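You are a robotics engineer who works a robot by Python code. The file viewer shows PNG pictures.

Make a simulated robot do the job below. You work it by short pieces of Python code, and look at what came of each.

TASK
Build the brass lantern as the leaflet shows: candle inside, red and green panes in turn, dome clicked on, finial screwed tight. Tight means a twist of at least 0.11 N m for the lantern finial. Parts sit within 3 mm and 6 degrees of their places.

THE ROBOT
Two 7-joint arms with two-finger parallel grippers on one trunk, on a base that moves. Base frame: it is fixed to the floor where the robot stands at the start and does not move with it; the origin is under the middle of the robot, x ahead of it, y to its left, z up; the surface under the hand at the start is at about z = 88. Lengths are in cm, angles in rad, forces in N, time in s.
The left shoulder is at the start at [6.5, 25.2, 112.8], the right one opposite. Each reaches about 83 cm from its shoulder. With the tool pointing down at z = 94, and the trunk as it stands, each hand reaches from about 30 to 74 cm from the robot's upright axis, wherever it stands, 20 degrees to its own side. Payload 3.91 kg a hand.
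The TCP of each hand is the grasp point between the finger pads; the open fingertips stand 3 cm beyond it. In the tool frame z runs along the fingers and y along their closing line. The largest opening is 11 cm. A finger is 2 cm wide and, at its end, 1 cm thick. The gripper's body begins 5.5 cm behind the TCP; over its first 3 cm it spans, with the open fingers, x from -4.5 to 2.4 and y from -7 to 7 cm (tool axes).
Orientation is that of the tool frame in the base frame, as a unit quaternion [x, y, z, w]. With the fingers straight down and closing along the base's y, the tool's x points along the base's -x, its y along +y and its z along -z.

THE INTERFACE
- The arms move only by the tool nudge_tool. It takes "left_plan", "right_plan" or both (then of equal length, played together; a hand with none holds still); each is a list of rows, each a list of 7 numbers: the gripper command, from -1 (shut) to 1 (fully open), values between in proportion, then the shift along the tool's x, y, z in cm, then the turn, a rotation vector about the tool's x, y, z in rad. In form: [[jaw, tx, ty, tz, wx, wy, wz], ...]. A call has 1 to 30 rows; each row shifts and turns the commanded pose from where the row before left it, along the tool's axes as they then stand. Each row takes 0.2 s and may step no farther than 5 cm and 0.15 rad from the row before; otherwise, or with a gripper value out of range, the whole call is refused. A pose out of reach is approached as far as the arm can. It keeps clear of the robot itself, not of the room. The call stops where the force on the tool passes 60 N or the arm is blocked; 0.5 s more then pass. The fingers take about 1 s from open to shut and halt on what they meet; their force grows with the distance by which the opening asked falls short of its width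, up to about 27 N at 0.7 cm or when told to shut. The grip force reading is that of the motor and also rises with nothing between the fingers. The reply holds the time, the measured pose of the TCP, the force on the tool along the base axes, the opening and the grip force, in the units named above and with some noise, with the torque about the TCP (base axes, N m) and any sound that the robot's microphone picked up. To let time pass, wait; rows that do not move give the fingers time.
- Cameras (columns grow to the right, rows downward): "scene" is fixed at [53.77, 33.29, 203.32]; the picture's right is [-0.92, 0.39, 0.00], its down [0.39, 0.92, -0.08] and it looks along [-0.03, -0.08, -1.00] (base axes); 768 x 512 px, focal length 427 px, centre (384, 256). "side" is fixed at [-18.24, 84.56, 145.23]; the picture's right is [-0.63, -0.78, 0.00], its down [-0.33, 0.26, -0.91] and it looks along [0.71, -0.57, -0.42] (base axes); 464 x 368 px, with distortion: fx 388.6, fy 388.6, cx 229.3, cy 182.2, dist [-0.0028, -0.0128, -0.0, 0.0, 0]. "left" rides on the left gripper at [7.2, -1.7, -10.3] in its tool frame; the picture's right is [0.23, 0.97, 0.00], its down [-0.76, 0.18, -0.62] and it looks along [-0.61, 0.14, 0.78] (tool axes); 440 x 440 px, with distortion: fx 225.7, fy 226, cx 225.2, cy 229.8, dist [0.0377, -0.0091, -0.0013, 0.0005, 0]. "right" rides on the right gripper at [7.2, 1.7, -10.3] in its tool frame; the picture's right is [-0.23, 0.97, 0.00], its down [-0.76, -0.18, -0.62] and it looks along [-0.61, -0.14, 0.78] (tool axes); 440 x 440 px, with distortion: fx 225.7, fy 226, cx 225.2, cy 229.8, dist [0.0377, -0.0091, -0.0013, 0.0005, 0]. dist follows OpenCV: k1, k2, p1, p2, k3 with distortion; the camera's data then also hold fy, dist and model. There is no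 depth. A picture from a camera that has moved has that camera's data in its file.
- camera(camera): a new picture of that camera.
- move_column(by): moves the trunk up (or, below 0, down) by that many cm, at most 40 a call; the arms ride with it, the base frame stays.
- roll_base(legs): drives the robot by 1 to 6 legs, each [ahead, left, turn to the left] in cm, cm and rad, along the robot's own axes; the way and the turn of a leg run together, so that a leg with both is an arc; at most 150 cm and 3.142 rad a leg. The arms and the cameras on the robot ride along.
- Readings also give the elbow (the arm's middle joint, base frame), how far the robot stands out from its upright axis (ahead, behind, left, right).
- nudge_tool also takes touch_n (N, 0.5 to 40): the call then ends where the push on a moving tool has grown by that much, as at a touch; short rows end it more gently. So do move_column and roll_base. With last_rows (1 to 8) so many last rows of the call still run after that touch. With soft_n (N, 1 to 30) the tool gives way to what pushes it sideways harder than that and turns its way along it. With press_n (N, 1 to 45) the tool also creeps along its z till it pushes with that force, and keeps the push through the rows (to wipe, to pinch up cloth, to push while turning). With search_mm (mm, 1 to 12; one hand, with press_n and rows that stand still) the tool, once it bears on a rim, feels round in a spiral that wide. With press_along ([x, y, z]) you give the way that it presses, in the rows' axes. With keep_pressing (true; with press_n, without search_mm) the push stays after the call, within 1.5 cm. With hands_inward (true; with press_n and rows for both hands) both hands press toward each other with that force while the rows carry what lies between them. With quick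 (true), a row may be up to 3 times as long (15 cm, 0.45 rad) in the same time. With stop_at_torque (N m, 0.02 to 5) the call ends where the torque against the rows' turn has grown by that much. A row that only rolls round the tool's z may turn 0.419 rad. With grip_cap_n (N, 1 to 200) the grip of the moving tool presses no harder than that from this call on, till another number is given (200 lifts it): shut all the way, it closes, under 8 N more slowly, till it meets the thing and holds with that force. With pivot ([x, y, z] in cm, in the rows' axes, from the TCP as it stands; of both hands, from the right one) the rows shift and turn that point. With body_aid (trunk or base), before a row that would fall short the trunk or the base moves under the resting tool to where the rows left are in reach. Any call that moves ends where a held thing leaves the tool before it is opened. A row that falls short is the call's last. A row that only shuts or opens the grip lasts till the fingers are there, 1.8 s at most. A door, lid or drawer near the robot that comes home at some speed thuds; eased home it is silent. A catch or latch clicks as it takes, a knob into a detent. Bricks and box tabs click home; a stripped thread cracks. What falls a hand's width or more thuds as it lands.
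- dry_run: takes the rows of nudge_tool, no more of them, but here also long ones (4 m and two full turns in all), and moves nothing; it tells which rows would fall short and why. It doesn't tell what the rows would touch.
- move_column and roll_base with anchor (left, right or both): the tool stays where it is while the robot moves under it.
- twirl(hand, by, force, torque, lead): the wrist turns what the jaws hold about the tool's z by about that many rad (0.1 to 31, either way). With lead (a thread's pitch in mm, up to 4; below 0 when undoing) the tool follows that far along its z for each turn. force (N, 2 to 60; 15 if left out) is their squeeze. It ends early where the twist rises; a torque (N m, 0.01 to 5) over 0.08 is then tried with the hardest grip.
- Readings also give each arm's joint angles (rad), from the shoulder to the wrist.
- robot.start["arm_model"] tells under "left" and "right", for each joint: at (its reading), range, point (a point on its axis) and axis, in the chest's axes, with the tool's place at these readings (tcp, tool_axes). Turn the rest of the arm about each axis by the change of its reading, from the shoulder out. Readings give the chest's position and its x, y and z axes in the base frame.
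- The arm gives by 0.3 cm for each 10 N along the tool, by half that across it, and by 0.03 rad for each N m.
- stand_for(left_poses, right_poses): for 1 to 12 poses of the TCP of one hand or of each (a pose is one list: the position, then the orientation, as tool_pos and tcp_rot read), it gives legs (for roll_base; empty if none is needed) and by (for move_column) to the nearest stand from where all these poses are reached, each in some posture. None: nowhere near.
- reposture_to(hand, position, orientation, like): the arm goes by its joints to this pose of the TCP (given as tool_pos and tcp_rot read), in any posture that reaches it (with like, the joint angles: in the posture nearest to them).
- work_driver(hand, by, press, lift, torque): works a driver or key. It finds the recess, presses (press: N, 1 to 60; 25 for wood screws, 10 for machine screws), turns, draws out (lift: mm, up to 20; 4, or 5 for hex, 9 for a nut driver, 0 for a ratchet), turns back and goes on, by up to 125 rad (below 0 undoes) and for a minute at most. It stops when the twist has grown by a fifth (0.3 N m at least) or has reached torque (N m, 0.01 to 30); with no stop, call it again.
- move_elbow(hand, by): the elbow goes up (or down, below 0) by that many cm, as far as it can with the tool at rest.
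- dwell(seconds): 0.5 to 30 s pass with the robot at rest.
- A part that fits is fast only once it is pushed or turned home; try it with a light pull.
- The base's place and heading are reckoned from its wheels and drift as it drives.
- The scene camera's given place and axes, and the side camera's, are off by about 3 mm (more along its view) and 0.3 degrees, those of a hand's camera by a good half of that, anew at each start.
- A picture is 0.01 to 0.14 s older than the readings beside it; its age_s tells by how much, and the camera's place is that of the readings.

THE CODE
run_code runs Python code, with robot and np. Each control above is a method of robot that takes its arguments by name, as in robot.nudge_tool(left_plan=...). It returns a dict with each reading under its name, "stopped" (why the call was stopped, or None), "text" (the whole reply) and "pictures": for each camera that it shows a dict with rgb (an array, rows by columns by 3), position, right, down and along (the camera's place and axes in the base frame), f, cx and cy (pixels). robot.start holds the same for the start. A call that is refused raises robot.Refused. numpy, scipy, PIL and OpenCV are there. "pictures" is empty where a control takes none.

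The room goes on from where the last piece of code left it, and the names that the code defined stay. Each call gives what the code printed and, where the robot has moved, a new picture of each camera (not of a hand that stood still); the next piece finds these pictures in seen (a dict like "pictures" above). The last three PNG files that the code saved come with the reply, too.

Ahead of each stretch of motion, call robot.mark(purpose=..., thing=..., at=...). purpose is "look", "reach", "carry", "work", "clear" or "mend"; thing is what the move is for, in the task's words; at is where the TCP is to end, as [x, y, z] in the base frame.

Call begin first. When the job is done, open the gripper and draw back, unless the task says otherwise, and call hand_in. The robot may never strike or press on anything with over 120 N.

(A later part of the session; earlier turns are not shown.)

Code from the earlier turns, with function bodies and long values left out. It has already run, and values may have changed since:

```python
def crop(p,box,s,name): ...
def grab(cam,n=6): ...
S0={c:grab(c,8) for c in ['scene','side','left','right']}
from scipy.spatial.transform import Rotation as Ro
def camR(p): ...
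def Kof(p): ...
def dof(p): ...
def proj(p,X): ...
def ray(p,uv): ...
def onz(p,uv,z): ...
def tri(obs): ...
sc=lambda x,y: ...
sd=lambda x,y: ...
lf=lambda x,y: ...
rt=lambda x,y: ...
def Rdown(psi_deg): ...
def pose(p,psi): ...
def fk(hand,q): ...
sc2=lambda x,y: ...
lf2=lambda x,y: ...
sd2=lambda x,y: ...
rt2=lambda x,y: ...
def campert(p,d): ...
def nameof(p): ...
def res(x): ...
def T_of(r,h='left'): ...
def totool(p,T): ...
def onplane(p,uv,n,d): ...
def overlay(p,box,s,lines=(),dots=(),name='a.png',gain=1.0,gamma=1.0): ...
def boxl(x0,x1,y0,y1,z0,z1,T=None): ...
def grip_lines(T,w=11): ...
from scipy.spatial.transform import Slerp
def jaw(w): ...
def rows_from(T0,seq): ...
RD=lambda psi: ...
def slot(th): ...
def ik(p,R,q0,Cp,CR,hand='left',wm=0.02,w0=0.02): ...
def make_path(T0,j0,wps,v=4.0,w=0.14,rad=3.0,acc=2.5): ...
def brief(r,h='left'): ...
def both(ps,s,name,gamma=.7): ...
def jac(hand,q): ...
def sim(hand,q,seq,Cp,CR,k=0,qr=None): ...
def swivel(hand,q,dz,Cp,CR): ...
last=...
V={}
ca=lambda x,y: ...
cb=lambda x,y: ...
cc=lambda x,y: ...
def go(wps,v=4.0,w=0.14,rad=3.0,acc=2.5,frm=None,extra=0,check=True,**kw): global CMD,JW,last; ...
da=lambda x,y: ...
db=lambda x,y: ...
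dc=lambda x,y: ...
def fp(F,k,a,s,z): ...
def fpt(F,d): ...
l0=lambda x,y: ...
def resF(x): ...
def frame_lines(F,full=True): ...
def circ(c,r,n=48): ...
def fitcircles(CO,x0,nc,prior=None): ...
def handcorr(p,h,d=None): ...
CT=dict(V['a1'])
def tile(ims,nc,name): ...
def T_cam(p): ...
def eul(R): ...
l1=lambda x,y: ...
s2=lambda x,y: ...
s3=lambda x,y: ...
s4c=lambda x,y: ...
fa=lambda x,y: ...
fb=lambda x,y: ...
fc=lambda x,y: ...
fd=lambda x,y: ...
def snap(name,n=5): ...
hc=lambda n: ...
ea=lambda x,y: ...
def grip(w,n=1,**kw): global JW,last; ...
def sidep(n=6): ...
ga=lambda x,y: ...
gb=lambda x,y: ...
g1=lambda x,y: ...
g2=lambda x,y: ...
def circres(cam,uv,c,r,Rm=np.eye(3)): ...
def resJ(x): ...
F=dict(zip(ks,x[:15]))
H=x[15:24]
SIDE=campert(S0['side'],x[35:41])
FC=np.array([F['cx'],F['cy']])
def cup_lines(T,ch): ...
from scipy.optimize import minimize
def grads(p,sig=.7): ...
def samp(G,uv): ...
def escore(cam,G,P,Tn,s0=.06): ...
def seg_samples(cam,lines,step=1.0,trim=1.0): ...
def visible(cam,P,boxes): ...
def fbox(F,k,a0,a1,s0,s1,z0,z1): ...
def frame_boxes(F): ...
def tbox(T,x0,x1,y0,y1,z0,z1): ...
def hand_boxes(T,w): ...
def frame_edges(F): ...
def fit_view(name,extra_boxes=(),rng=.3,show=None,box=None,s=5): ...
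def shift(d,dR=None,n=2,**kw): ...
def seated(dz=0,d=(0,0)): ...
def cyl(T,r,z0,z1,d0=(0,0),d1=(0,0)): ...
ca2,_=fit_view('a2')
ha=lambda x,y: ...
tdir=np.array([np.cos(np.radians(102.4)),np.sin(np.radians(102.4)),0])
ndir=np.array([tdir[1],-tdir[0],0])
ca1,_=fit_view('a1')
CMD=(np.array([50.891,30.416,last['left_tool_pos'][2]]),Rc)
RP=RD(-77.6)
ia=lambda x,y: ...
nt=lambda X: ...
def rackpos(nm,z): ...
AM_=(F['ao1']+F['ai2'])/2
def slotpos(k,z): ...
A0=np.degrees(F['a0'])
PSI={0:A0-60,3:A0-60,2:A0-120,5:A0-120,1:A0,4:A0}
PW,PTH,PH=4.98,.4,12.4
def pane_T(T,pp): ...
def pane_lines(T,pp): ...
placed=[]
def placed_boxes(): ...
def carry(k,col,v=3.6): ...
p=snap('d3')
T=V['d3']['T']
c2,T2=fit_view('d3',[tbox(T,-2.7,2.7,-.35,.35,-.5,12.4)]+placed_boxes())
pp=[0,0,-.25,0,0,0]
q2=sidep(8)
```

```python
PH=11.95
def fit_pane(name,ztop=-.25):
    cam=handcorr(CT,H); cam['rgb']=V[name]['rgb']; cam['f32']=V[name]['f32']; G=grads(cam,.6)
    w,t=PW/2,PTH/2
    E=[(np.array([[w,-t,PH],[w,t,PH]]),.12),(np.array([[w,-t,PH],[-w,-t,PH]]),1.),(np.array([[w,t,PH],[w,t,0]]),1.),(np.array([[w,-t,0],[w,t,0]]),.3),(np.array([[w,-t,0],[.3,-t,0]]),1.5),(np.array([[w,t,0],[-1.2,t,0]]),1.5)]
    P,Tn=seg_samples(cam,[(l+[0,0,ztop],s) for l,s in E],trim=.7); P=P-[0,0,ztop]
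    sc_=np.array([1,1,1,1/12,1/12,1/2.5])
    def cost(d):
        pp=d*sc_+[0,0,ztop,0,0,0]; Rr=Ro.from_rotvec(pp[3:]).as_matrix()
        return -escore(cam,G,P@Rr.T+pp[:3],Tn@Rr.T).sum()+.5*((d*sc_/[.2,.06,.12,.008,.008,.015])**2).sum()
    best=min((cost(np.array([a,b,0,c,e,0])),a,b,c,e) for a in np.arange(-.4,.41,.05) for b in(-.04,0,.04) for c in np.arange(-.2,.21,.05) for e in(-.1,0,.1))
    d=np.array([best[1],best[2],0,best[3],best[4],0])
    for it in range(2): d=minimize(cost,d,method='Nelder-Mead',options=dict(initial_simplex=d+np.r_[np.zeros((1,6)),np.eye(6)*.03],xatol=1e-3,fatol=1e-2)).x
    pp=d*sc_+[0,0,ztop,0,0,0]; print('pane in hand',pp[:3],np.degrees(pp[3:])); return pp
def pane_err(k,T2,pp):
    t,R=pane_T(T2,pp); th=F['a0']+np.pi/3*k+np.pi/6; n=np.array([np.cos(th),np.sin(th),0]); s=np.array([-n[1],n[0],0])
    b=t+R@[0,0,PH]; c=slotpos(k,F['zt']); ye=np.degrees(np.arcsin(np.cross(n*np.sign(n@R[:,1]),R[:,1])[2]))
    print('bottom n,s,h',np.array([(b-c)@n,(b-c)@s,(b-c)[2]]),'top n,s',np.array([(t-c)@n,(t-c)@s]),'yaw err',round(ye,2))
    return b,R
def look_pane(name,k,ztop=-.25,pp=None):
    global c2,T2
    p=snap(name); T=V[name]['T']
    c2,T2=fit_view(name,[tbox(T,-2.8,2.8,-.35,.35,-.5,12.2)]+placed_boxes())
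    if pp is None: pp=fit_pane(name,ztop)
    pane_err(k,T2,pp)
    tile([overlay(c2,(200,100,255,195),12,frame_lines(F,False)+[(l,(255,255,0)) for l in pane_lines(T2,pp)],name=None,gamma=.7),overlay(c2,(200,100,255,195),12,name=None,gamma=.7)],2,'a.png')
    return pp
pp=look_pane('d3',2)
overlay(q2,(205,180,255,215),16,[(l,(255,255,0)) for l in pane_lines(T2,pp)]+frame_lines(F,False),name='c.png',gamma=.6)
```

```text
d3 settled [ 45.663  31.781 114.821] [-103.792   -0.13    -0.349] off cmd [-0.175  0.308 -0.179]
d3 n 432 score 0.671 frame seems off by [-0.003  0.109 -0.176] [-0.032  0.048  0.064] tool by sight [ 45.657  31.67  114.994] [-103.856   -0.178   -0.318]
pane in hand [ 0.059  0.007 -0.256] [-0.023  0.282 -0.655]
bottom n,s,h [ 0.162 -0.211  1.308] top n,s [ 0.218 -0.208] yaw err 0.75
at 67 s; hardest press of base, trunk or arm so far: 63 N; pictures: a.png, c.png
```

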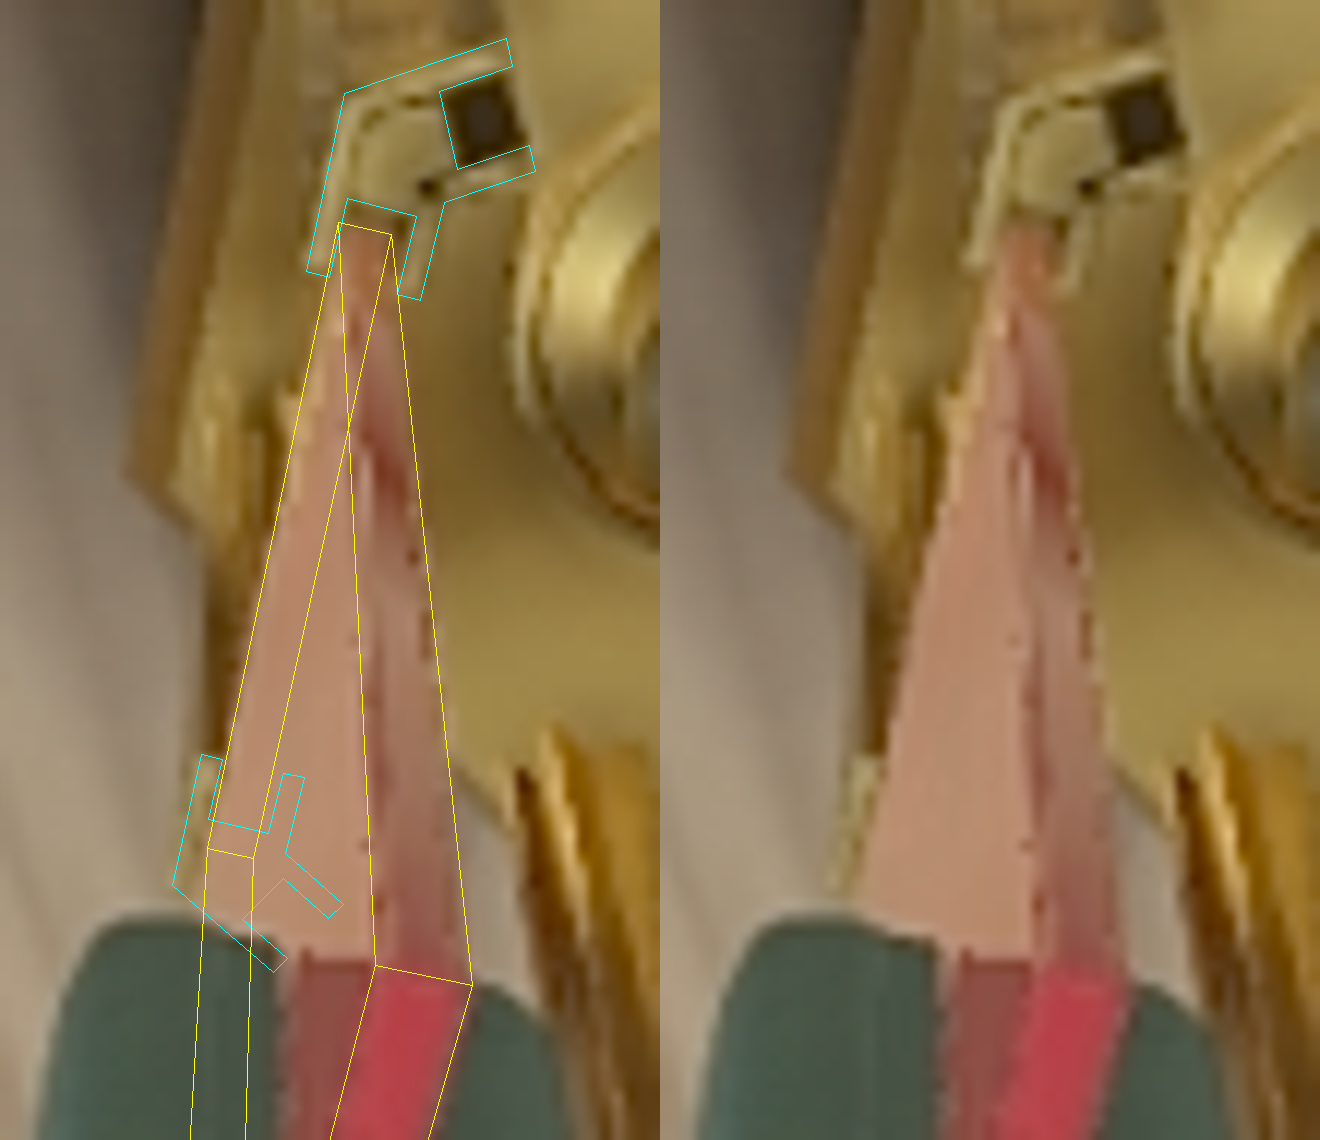

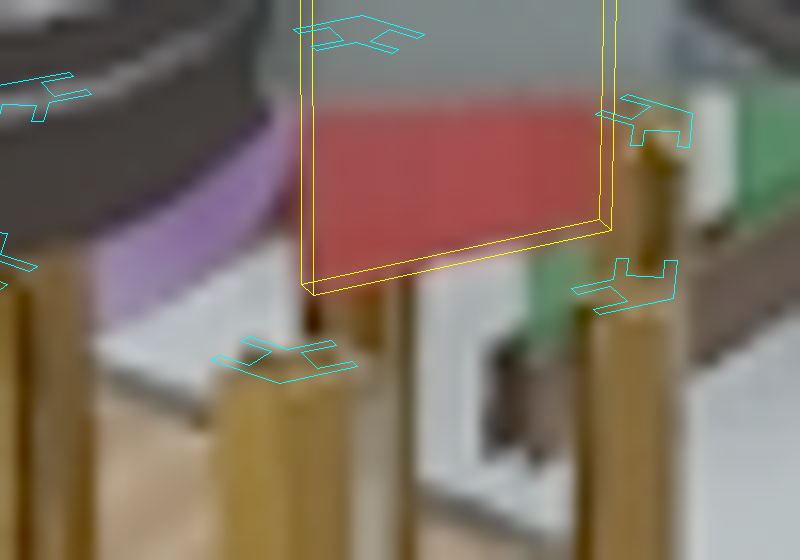

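```python
def align(k,pp,h=.35,yawgain=.5,tilt=True):
    t,R=pane_T(T2,pp); b=t+R@[0,0,PH]; c=slotpos(k,F['zt']+h)
    rv=Ro.from_matrix(RD(PSI[k])@R.T).as_rotvec()*[tilt,tilt,yawgain]; dR=Ro.from_rotvec(rv).as_matrix()
    d=c-(T2[0]+dR@(b-T2[0])); print('shift',d,'turn',np.degrees(rv)); return d,dR
d,dR=align(2,pp)
shift(d,dR,n=2,v=.6,acc=1)
look_pane('d4',2,pp=pp); fit_pane('d4')
```

```text
shift [ 0.16  -0.254 -0.958] turn [ 0.051  0.266 -0.375]
3 rows; cmd [ 45.998  31.219 114.042] t 68.1 pos [ 46.08  31.43 113.99] yaw,tilt [-104.38     0.272   -0.211] F [0.0, -0.2, -0.6] M [-0.01, -0.01, -0.01] open 0.35 gf 27.3 stopped None
    left_joint angles: [1.868, 1.222, -1.286, 2.169, 1.777, -1.829, -0.846] | left joints allow a turn about the tool's z of: [2.094, -3.84] | hardest press of base, trunk or arm so far: 63 N | stops so far: 2
d4 settled [ 45.882  31.465 114.   ] [-104.342    0.371   -0.172] off cmd [-0.117  0.246 -0.042]
d4 n 476 score 0.671 frame seems off by [-0.016  0.108 -0.022] [-0.052  0.077  0.087] tool by sight [ 45.884  31.353 114.017] [-104.428    0.295   -0.12 ]
bottom n,s,h [-0.033  0.026  0.331] top n,s [-0.082  0.046] yaw err 0.18
pane in hand [ 0.012  0.019 -0.188] [ 0.009 -0.72  -0.28 ]
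at 68 s; hardest press of base, trunk or arm so far: 63 N; pictures: scene, left, side, a.png
```

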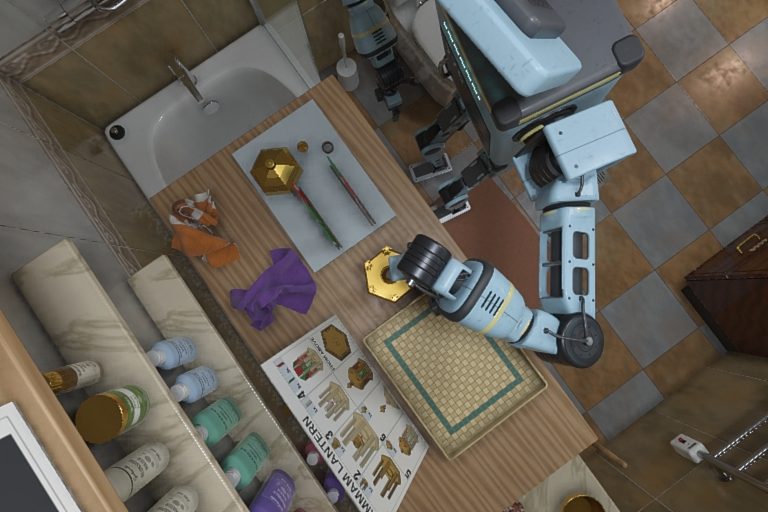

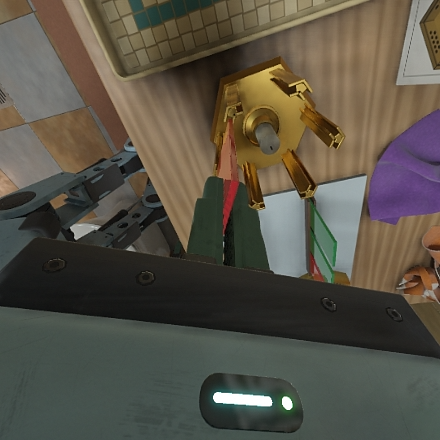

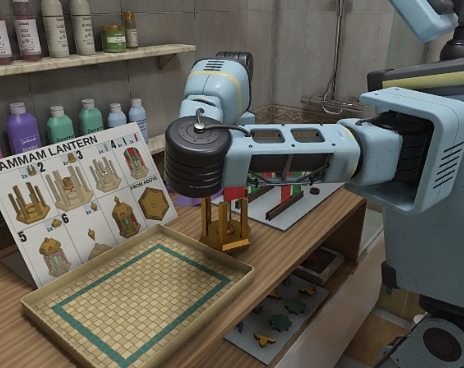

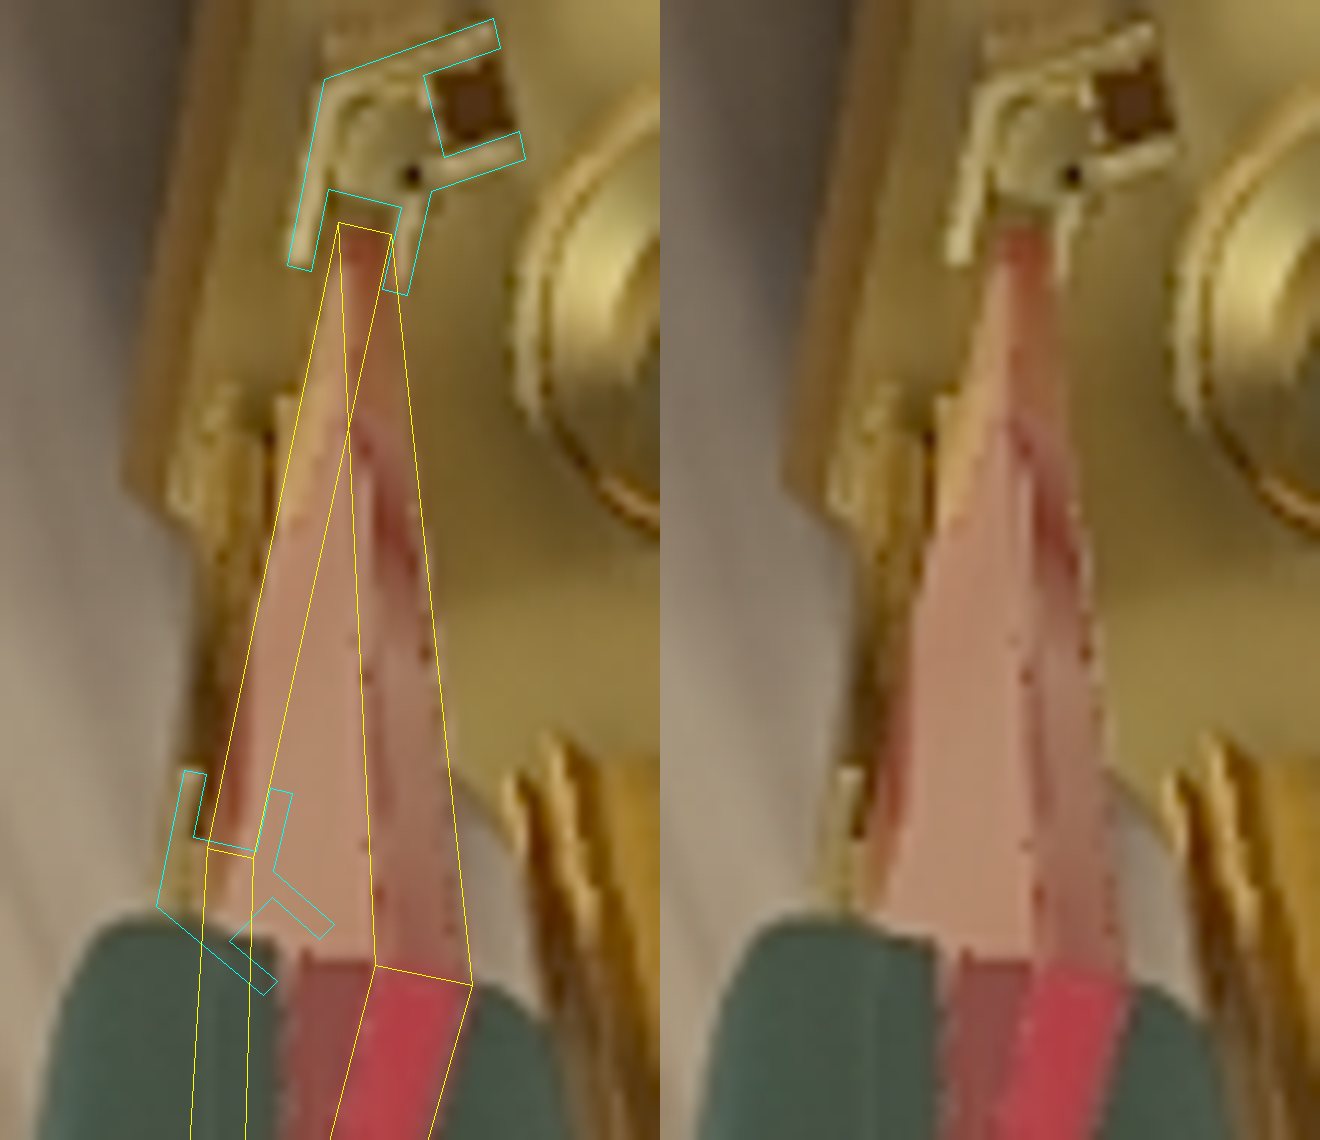

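```python
def insert(k,pp,corr=True):
    d,_=align(k,pp,tilt=False,yawgain=0); d[2]=0
    if not corr: d*=0
    p0=CMD[0]+d; R=CMD[1]; zend=CMD[0][2]-(T2[0][2]-(F['zf']+PH+pp[2]))-.5
    global XY
    XY=(p0.copy(),R)
    go([(p0+[0,0,-.15],R,-1,0),(np.r_[p0[:2],zend],R,-1)],v=.5,acc=3,touch_n=3)
insert(2,pp)
p=snap('d5'); T=V['d5']['T']; c2,T2=fit_view('d5',[tbox(T,-2.8,2.8,-.35,.35,-.5,12.2)]+placed_boxes(),show='a.png',s=4); pane_err(2,T2,pp)
```

```text
shift [-0.026  0.033  0.019] turn [-0. -0. -0.]
27 rows; cmd [ 45.972  31.252 101.803] t 73.8 pos [ 46.09  31.41 102.7 ] yaw,tilt [-104.38     0.272   -0.211] F [0.2, -0.2, 0.0] M [0.03, 0.0, -0.05] open 0.35 gf 26.8 stopped stopped in row 26 (left hand): the force on the tool changed by as much as was asked; the commanded pose now lies on the row's line, as far along as the tool got
    left_joint angles: [1.649, 1.26, -1.426, 2.222, 1.522, -1.588, -0.866] | left joints allow a turn about the tool's z of: [2.094, -3.84] | hardest press of base, trunk or arm so far: 63 N | stops so far: 2 | stopped in row 26 (left hand): the force on the tool changed by as much as was asked; the commanded pose now lies on the row's line, as far along as the tool got
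d5 settled [ 45.923  31.343 102.743] [-104.303    0.339   -0.122] off cmd [-0.167 -0.067  0.043]
d5 n 766 score 0.644 frame seems off by [0.085 0.031 0.047] [-0.049  0.059 -0.045] tool by sight [ 45.836  31.308 102.692] [-104.258    0.28    -0.073]
bottom n,s,h [  0.002   0.072 -10.994] top n,s [-0.046  0.101] yaw err 0.35
at 74 s; hardest press of base, trunk or arm so far: 63 N; pictures: scene, left, side, a.png
```

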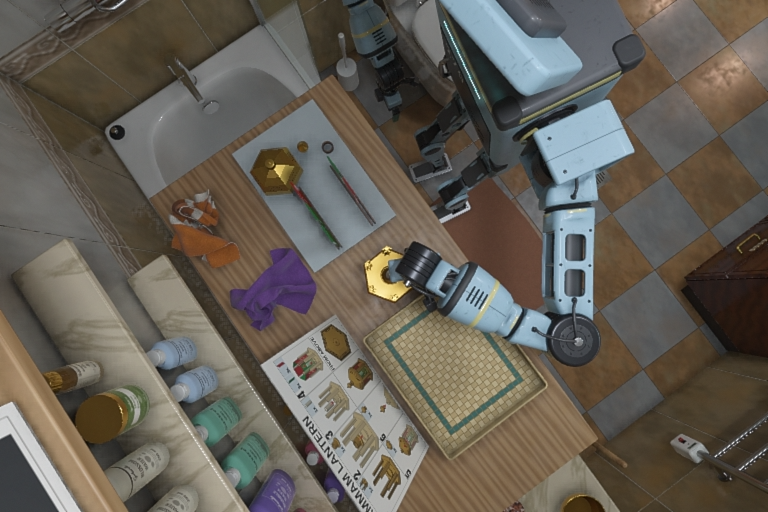

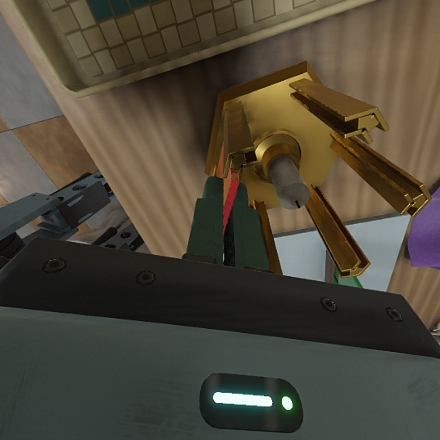

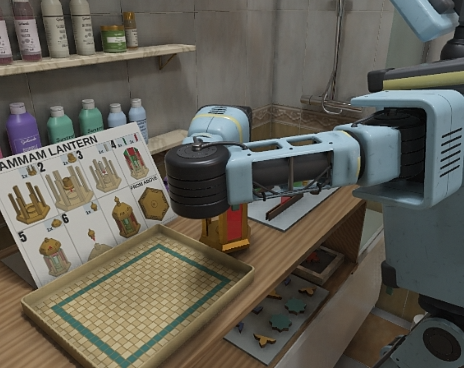

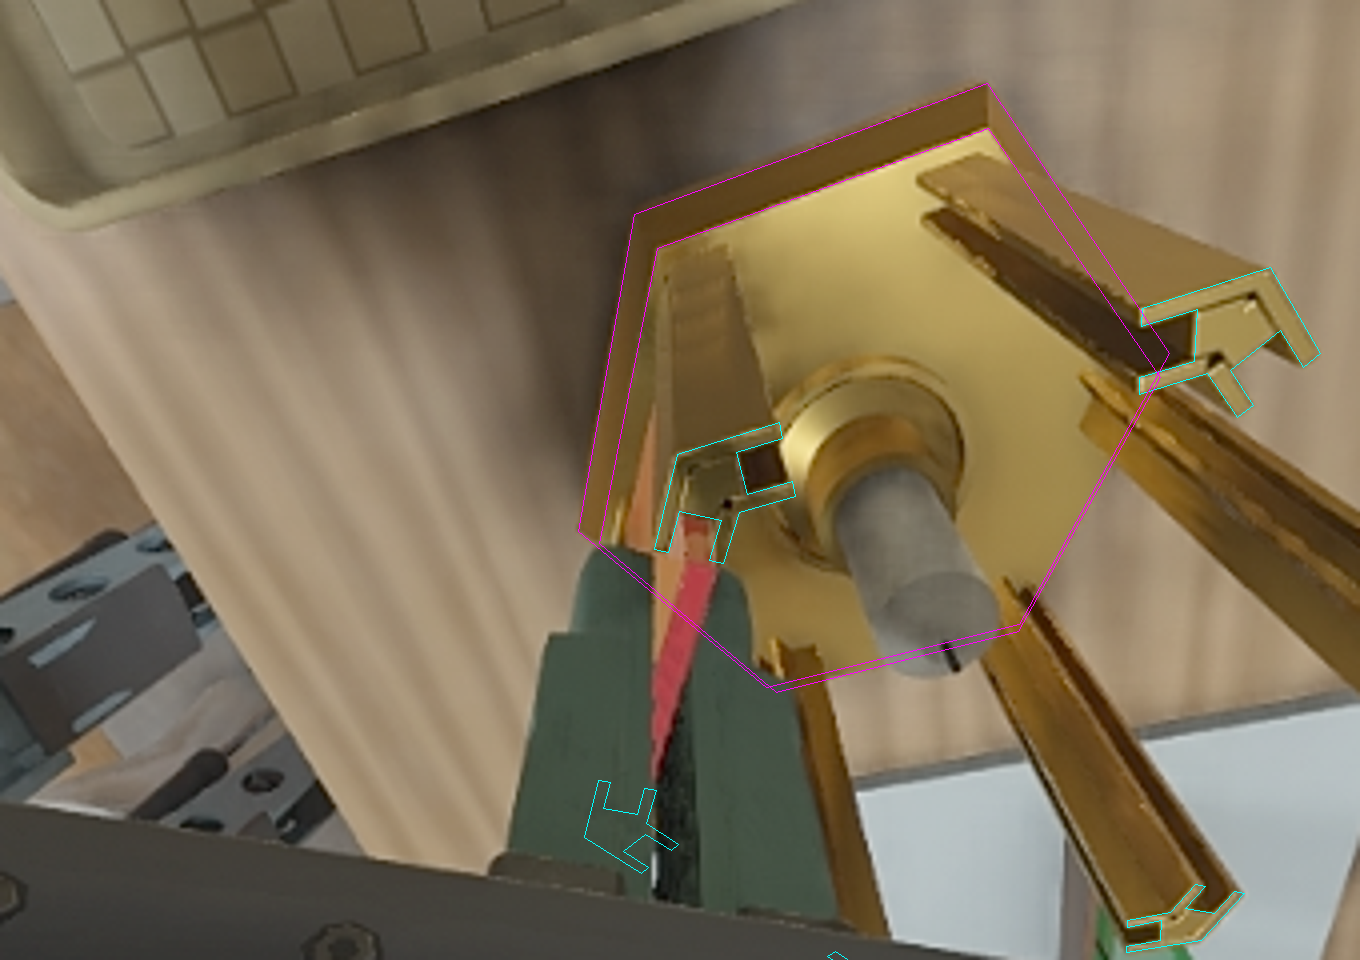

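```python
q2=sidep(14)
def ln(z): return np.array([fp(F,2,AM_+.2,s,z) for s in(-2,2)])
L=[(ln(F['zf']),(0,255,255)),(ln(F['zf']+.42),(255,255,0))]
tile([overlay(q2,(215,228,252,256),18,L+frame_lines(F)[6:],name=None,gamma=.6),overlay(q2,(215,228,252,256),18,name=None,gamma=.6),overlay(c2,(203,135,240,185),18,L,name=None,gamma=.7),overlay(c2,(203,135,240,185),18,name=None,gamma=.7)],2,'a.png')
qq=dict(SIDE); qq['rgb']=S0['side']['rgb']
overlay(q2,(260,195,310,226),20,name='b.png',gamma=.5)
```

```text
at 74 s; hardest press of base, trunk or arm so far: 63 N; pictures: a.png, b.png
```

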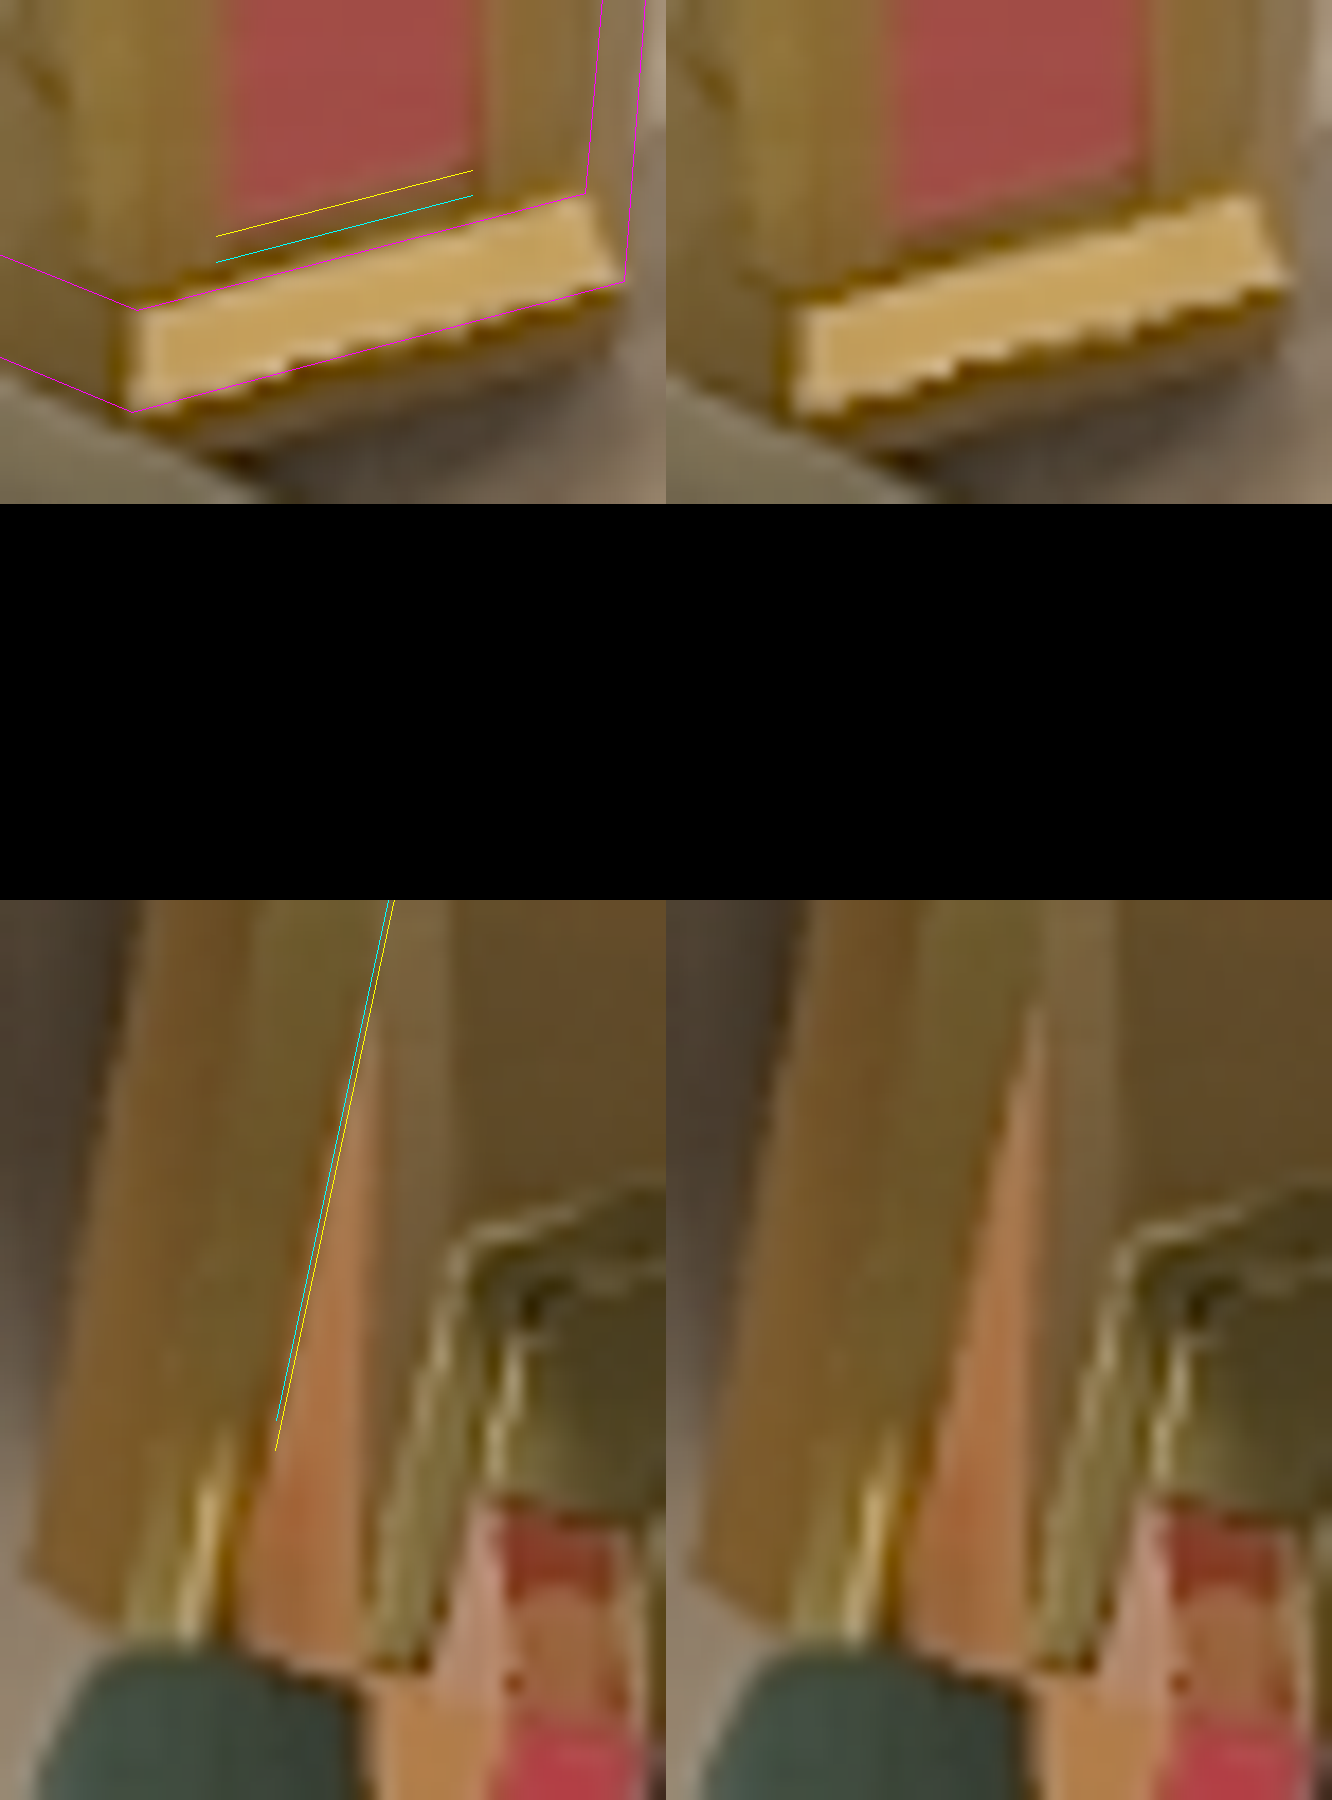

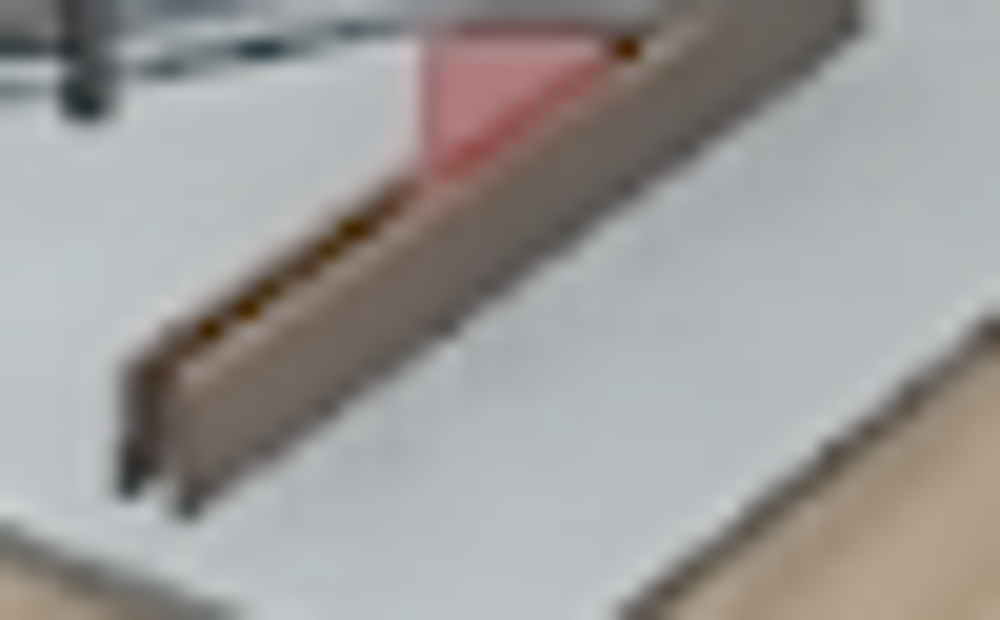

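```python
robot.mark(purpose="work",thing="red pane",at=[float(a) for a in slotpos(2,102.3)])
CMD=(np.r_[XY[0][:2],last['left_tool_pos'][2]],XY[1])
go([(CMD[0]+[0,0,-1.2],CMD[1],-1)],v=0.25,acc=1,touch_n=10,check=False)
p=snap('d6'); T=V['d6']['T']; c2,T2=fit_view('d6',[tbox(T,-2.8,2.8,-.35,.35,-.5,12.2)]+placed_boxes()); pane_err(2,T2,pp)
q2=sidep(10)
tile([overlay(q2,(215,228,252,256),18,L+frame_lines(F)[6:],name=None,gamma=.6),overlay(q2,(215,228,252,256),18,name=None,gamma=.6),overlay(V['d5'],(203,160,250,195),14,name=None,gamma=.7),overlay(c2,(203,160,250,195),14,name=None,gamma=.7)],2,'a.png')
```

```text
5 rows; cmd [ 45.972  31.252 101.5  ] t 75.4 pos [ 46.01  31.43 102.2 ] yaw,tilt [-104.381    0.251   -0.05 ] F [-0.6, 1.0, 0.8] M [0.09, 0.04, -0.03] open 0.35 gf 27.3 stopped stopped in row 5 (left hand): the force on the tool changed by as much as was asked; the commanded pose now lies on the row's line, as far along as the tool got
    left_joint angles: [1.635, 1.258, -1.428, 2.222, 1.51, -1.58, -0.866] | left joints allow a turn about the tool's z of: [2.094, -3.84] | hardest press of base, trunk or arm so far: 63 N | stops so far: 2 | stopped in row 5 (left hand): the force on the tool changed by as much as was asked; the commanded pose now lies on the row's line, as far along as the tool got
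d6 settled [ 46.045  31.31  102.248] [-104.219    0.277   -0.084] off cmd [ 0.035 -0.12   0.048]
d6 n 789 score 0.638 frame seems off by [0.203 0.013 0.045] [0.003 0.077 0.081] tool by sight [ 45.843  31.304 102.197] [-104.3      0.2     -0.087]
bottom n,s,h [ -0.022   0.073 -11.489] top n,s [-0.053  0.104] yaw err 0.31
at 75 s; hardest press of base, trunk or arm so far: 63 N; pictures: scene, left, side, a.png
```

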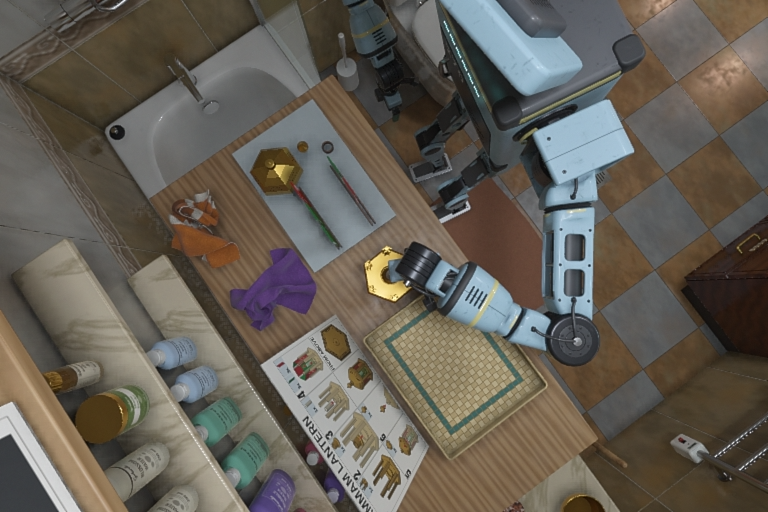

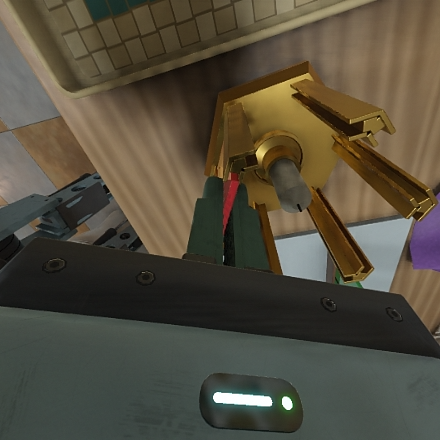

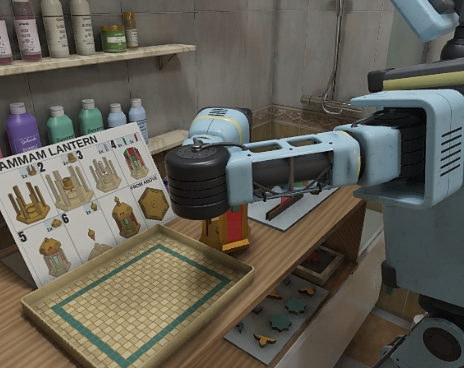

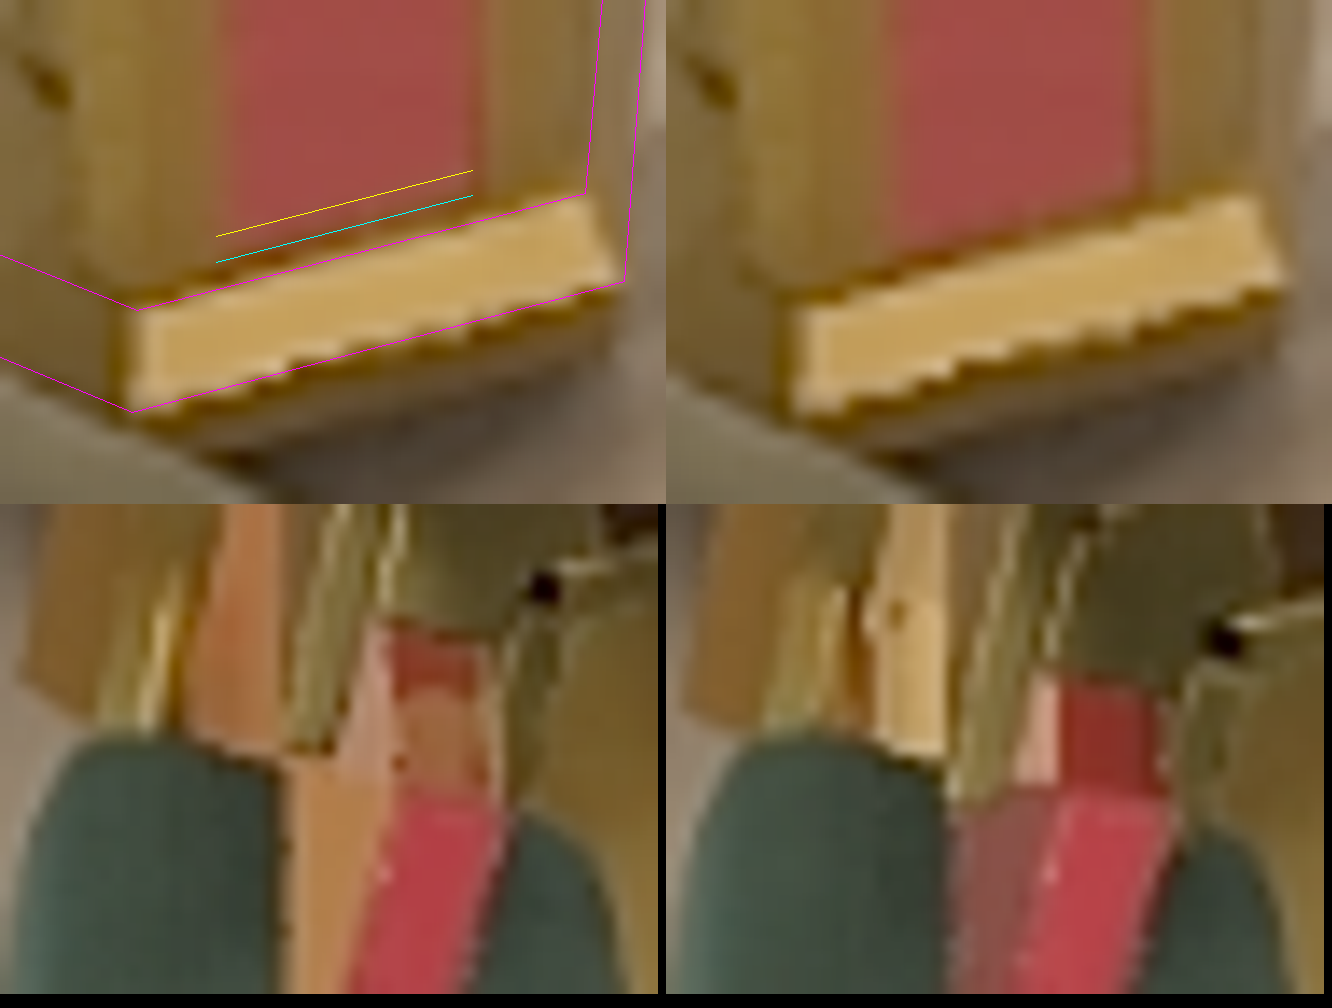

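```python
def make_path(T0,j0,wps,v=4.0,w=0.14,rad=3.0,acc=2.5):
    """wps: (pos,R,jaw[,corner radius[,speed on the leg to it]]); rounded corners, bounded acceleration"""
    P=np.array([np.array(T0[0],float)]+[np.array(a[0],float) for a in wps])
    Rs=Ro.from_matrix(np.array([T0[1]]+[a[1] for a in wps])); Js=[j0]+[a[2] for a in wps]; n=len(P)-1
    sl=Slerp(np.arange(n+1),Rs); Ls=np.maximum(np.linalg.norm(np.diff(P,axis=0),axis=1),1e-6)
    u=np.linspace(0,n,400*n+1); X=np.c_[[np.interp(u,np.arange(n+1),P[:,k]) for k in range(3)]].T
    for i in range(1,n):
        rr=wps[i-1][3] if len(wps[i-1])>3 else rad
        if rr<=0: continue
        a=min(rr/Ls[i-1],.5); b=min(rr/Ls[i],.5); m=(u>=i-a)&(u<=i+b); t=((u[m]-(i-a))/(a+b))[:,None]
        X[m]=(1-t)**2*(P[i]+a*(P[i-1]-P[i]))+2*t*(1-t)*P[i]+t**2*(P[i]+b*(P[i+1]-P[i]))
    RR=sl(u); dth=(RR[:-1].inv()*RR[1:]).magnitude()
    ds=np.maximum(np.maximum(np.linalg.norm(np.diff(X,axis=0),axis=1),dth*v/w),1e-9)
    vs=np.array([a[4] if len(a)>4 else v for a in wps],float); vm=vs[np.minimum(u.astype(int),n-1)]; A=v/acc
    vm[0]=min(vm[0],A/2); vm[-1]=min(vm[-1],A/2)
    for i in range(1,len(u)): vm[i]=min(vm[i],np.sqrt(vm[i-1]**2+2*A*ds[i-1]))
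    for i in range(len(u)-2,-1,-1): vm[i]=min(vm[i],np.sqrt(vm[i+1]**2+2*A*ds[i]))
    tt=np.r_[0,np.cumsum(ds/((vm[1:]+vm[:-1])/2))]; N=max(1,int(np.ceil(tt[-1]-.05)))
    uu=np.clip(np.interp(np.arange(1,N+1)/N*tt[-1],tt,u),0,n); uu[-1]=n
    return [(np.array([np.interp(a,u,X[:,k]) for k in range(3)]),sl(a).as_matrix(),float(np.interp(a,np.arange(n+1),Js))) for a in uu]
def chroma(p,col):
    a=np.clip(p['f32'],1,255); c=(a[...,0]-a[...,1])/(a[...,0]+a[...,1]); return c if col=='red' else -c
def fit_pane(name,ztop=-.25,col='red'):
    cam=handcorr(CT,H); cam['rgb']=V[name]['rgb']; f=V[name]['f32']; c=chroma(V[name],col)
    cam['f32']=np.dstack([np.clip(.5+c*.9,0,1)**2*255,(.5+.45*np.sqrt(f.mean(2)/255))**2*255,(.5+.45*np.sqrt(f[...,2]/255))**2*255]); G=grads(cam,.6)
    w,t=PW/2,PTH/2
    E=[(np.array([[w,-t,PH],[w,t,PH]]),.12),(np.array([[w,-t,PH],[-w,-t,PH]]),1.),(np.array([[w,t,PH],[w,t,0]]),1.),(np.array([[w,-t,0],[w,t,0]]),.3),(np.array([[w,-t,0],[.3,-t,0]]),1.5),(np.array([[w,t,0],[-1.2,t,0]]),1.5)]
    P,Tn=seg_samples(cam,[(l+[0,0,ztop],s) for l,s in E],trim=.7); P=P-[0,0,ztop]
    sc_=np.array([1,1,1,1/12,1/12,1/2.5])
    def cost(d):
        pp=d*sc_+[0,0,ztop,0,0,0]; Rr=Ro.from_rotvec(pp[3:]).as_matrix()
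        return -escore(cam,G,P@Rr.T+pp[:3],Tn@Rr.T).sum()+.5*((d*sc_/[.2,.06,.12,.008,.006,.01])**2).sum()
    best=min((cost(np.array([a,b,0,c,e,0])),a,b,c,e) for a in np.arange(-.4,.41,.05) for b in(-.04,0,.04) for c in np.arange(-.2,.21,.05) for e in(-.1,0,.1))
    d=np.array([best[1],best[2],0,best[3],best[4],0])
    for it in range(2): d=minimize(cost,d,method='Nelder-Mead',options=dict(initial_simplex=d+np.r_[np.zeros((1,6)),np.eye(6)*.03],xatol=1e-3,fatol=1e-2)).x
    pp=d*sc_+[0,0,ztop,0,0,0]; print('pane in hand',pp[:3],np.degrees(pp[3:]),'foot',pp[:3]+Ro.from_rotvec(pp[3:]).apply([0,0,PH])); return pp
for n in('d3','d4'): fit_pane(n)
def release_and_fetch(kprev,colprev,nm,col):
    global CMD,ZG
    placed.append(kprev)
    robot.mark(purpose="clear",thing=colprev+" pane",at=[float(a) for a in slotpos(kprev,107.6)])
    CMD=(np.r_[XY[0][:2],last['left_tool_pos'][2]],XY[1]); s=CMD[0]
    grip(1.6)
    g=rackpos(nm,100.6)-.08*ndir
    robot.mark(purpose="reach",thing=col+" pane",at=[float(a) for a in g])
    go([(np.r_[s[:2],105.8],CMD[1],jaw(1.8),0),(np.r_[s[:2],108],CMD[1],jaw(2.0),1.5),(np.r_[g[:2],106.5],RP,jaw(2.8),1.5),(np.r_[g[:2],104.5],RP,jaw(2.8),0,2.5),(g,RP,jaw(2.8),0,1.5)],v=4,acc=3.5,extra=1)
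    print('at grip n,t,z',nt(np.array(last['left_tool_pos'])),nt(rackpos(nm,100.6)))
    if last['stopped'] or np.abs(last['left_contact_force']).max()>3: raise RuntimeError('contact')
    grip(0); ZG=last['left_tool_pos'][2]
    if not .2<last['left_opening']<.6: raise RuntimeError('no pane')
def carry(k,col,v=3.8):
    robot.mark(purpose="carry",thing=col+" pane",at=[float(a) for a in slotpos(k,102.3)])
    R=RD(PSI[k]); s=CMD[0]; dz=ZG-100.65
    go([(np.r_[s[:2],103.5],CMD[1],-1,0,2.0),(np.r_[s[:2],108],CMD[1],-1,0),(np.r_[s[:2],116.2+dz],CMD[1],-1,3),(slotpos(k,116.0+dz),R,-1,.7),(slotpos(k,114.8+dz),R,-1,0,1.0)],v=v,acc=4,extra=2)
release_and_fetch(2,'red','B1','green')
carry(1,'green')
pp=look_pane('e1',1,ztop=ZG-100.9)
```

```text
pane in hand [ 0.069 -0.019 -0.234] [-0.101  0.235 -0.263] foot [ 0.118  0.002 11.716]
pane in hand [ 0.066 -0.016 -0.231] [-0.053  0.233 -0.378] foot [ 0.115 -0.005 11.719]
t 75.9 pos [ 46.01  31.42 102.2 ] yaw,tilt [-104.381    0.251   -0.05 ] F [0.3, -0.3, 0.1] M [0.0, 0.01, 0.02] open 1.63 gf 0.0 stopped None
    left_mean force: [-0.16, -0.14, 0.21] | left_joint angles: [1.635, 1.258, -1.428, 2.222, 1.51, -1.58, -0.866] | left joints allow a turn about the tool's z of: [2.094, -3.84] | hardest press of base, trunk or arm so far: 63 N | stops so far: 2
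14 rows; cmd [ 60.946  15.253 100.6  ] t 79.0 pos [ 60.89  15.35 100.6 ] yaw,tilt [-77.66    0.054  -0.25 ] F [-1.1, 0.2, 0.3] M [-0.01, -0.01, -0.02] open 2.74 gf 0.1 stopped None
    left_joint angles: [1.667, 0.585, -1.464, 1.607, 1.45, -1.593, -0.344] | left joints allow a turn about the tool's z of: [2.618, -3.316] | hardest press of base, trunk or arm so far: 63 N | stops so far: 2
at grip n,t,z [ 62.766   1.917 100.6  ] [ 62.88   1.81 100.6 ]
t 79.8 pos [ 60.91  15.38 100.57] yaw,tilt [-77.66   -0.017  -0.161] F [0.7, -0.1, 0.3] M [0.0, -0.09, 0.01] open 0.34 gf 27.4 stopped None
    left_mean force: [0.2, 0.04, 0.1] | left_joint angles: [1.667, 0.586, -1.464, 1.607, 1.449, -1.593, -0.344] | left joints allow a turn about the tool's z of: [2.618, -3.316] | hardest press of base, trunk or arm so far: 63 N | stops so far: 2
23 rows; cmd [ 49.458  35.228 114.72 ] t 84.5 pos [ 49.54  35.51 114.68] yaw,tilt [15.985 -0.227  0.032] F [-0.3, 0.9, -1.1] M [-0.02, 0.0, -0.01] open 0.34 gf 27.2 stopped None
    left_mean force: [-0.17, -0.2, -0.35] | left_joint angles: [1.958, 1.234, -1.401, 2.004, 1.74, -1.819, 1.072] | left joints allow a turn about the tool's z of: [4.014, -1.92] | hardest press of base, trunk or arm so far: 63 N | stops so far: 2
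e1 settled [ 49.639  35.46  114.685] [16.119 -0.282 -0.047] off cmd [ 0.18   0.232 -0.035]
e1 n 551 score 0.694 frame seems off by [ 0.109 -0.042 -0.063] [ 0.006 -0.067 -0.076] tool by sight [ 49.538  35.501 114.75 ] [16.196 -0.215 -0.052]
pane in hand [-0.109 -0.014 -0.399] [-0.146  0.544 -0.323] foot [ 0.005  0.016 11.55 ]
bottom n,s,h [ 0.235 -0.186  1.208] top n,s [ 0.228 -0.259] yaw err 0.47
at 85 s; hardest press of base, trunk or arm so far: 63 N; pictures: scene, left, side, a.png
```

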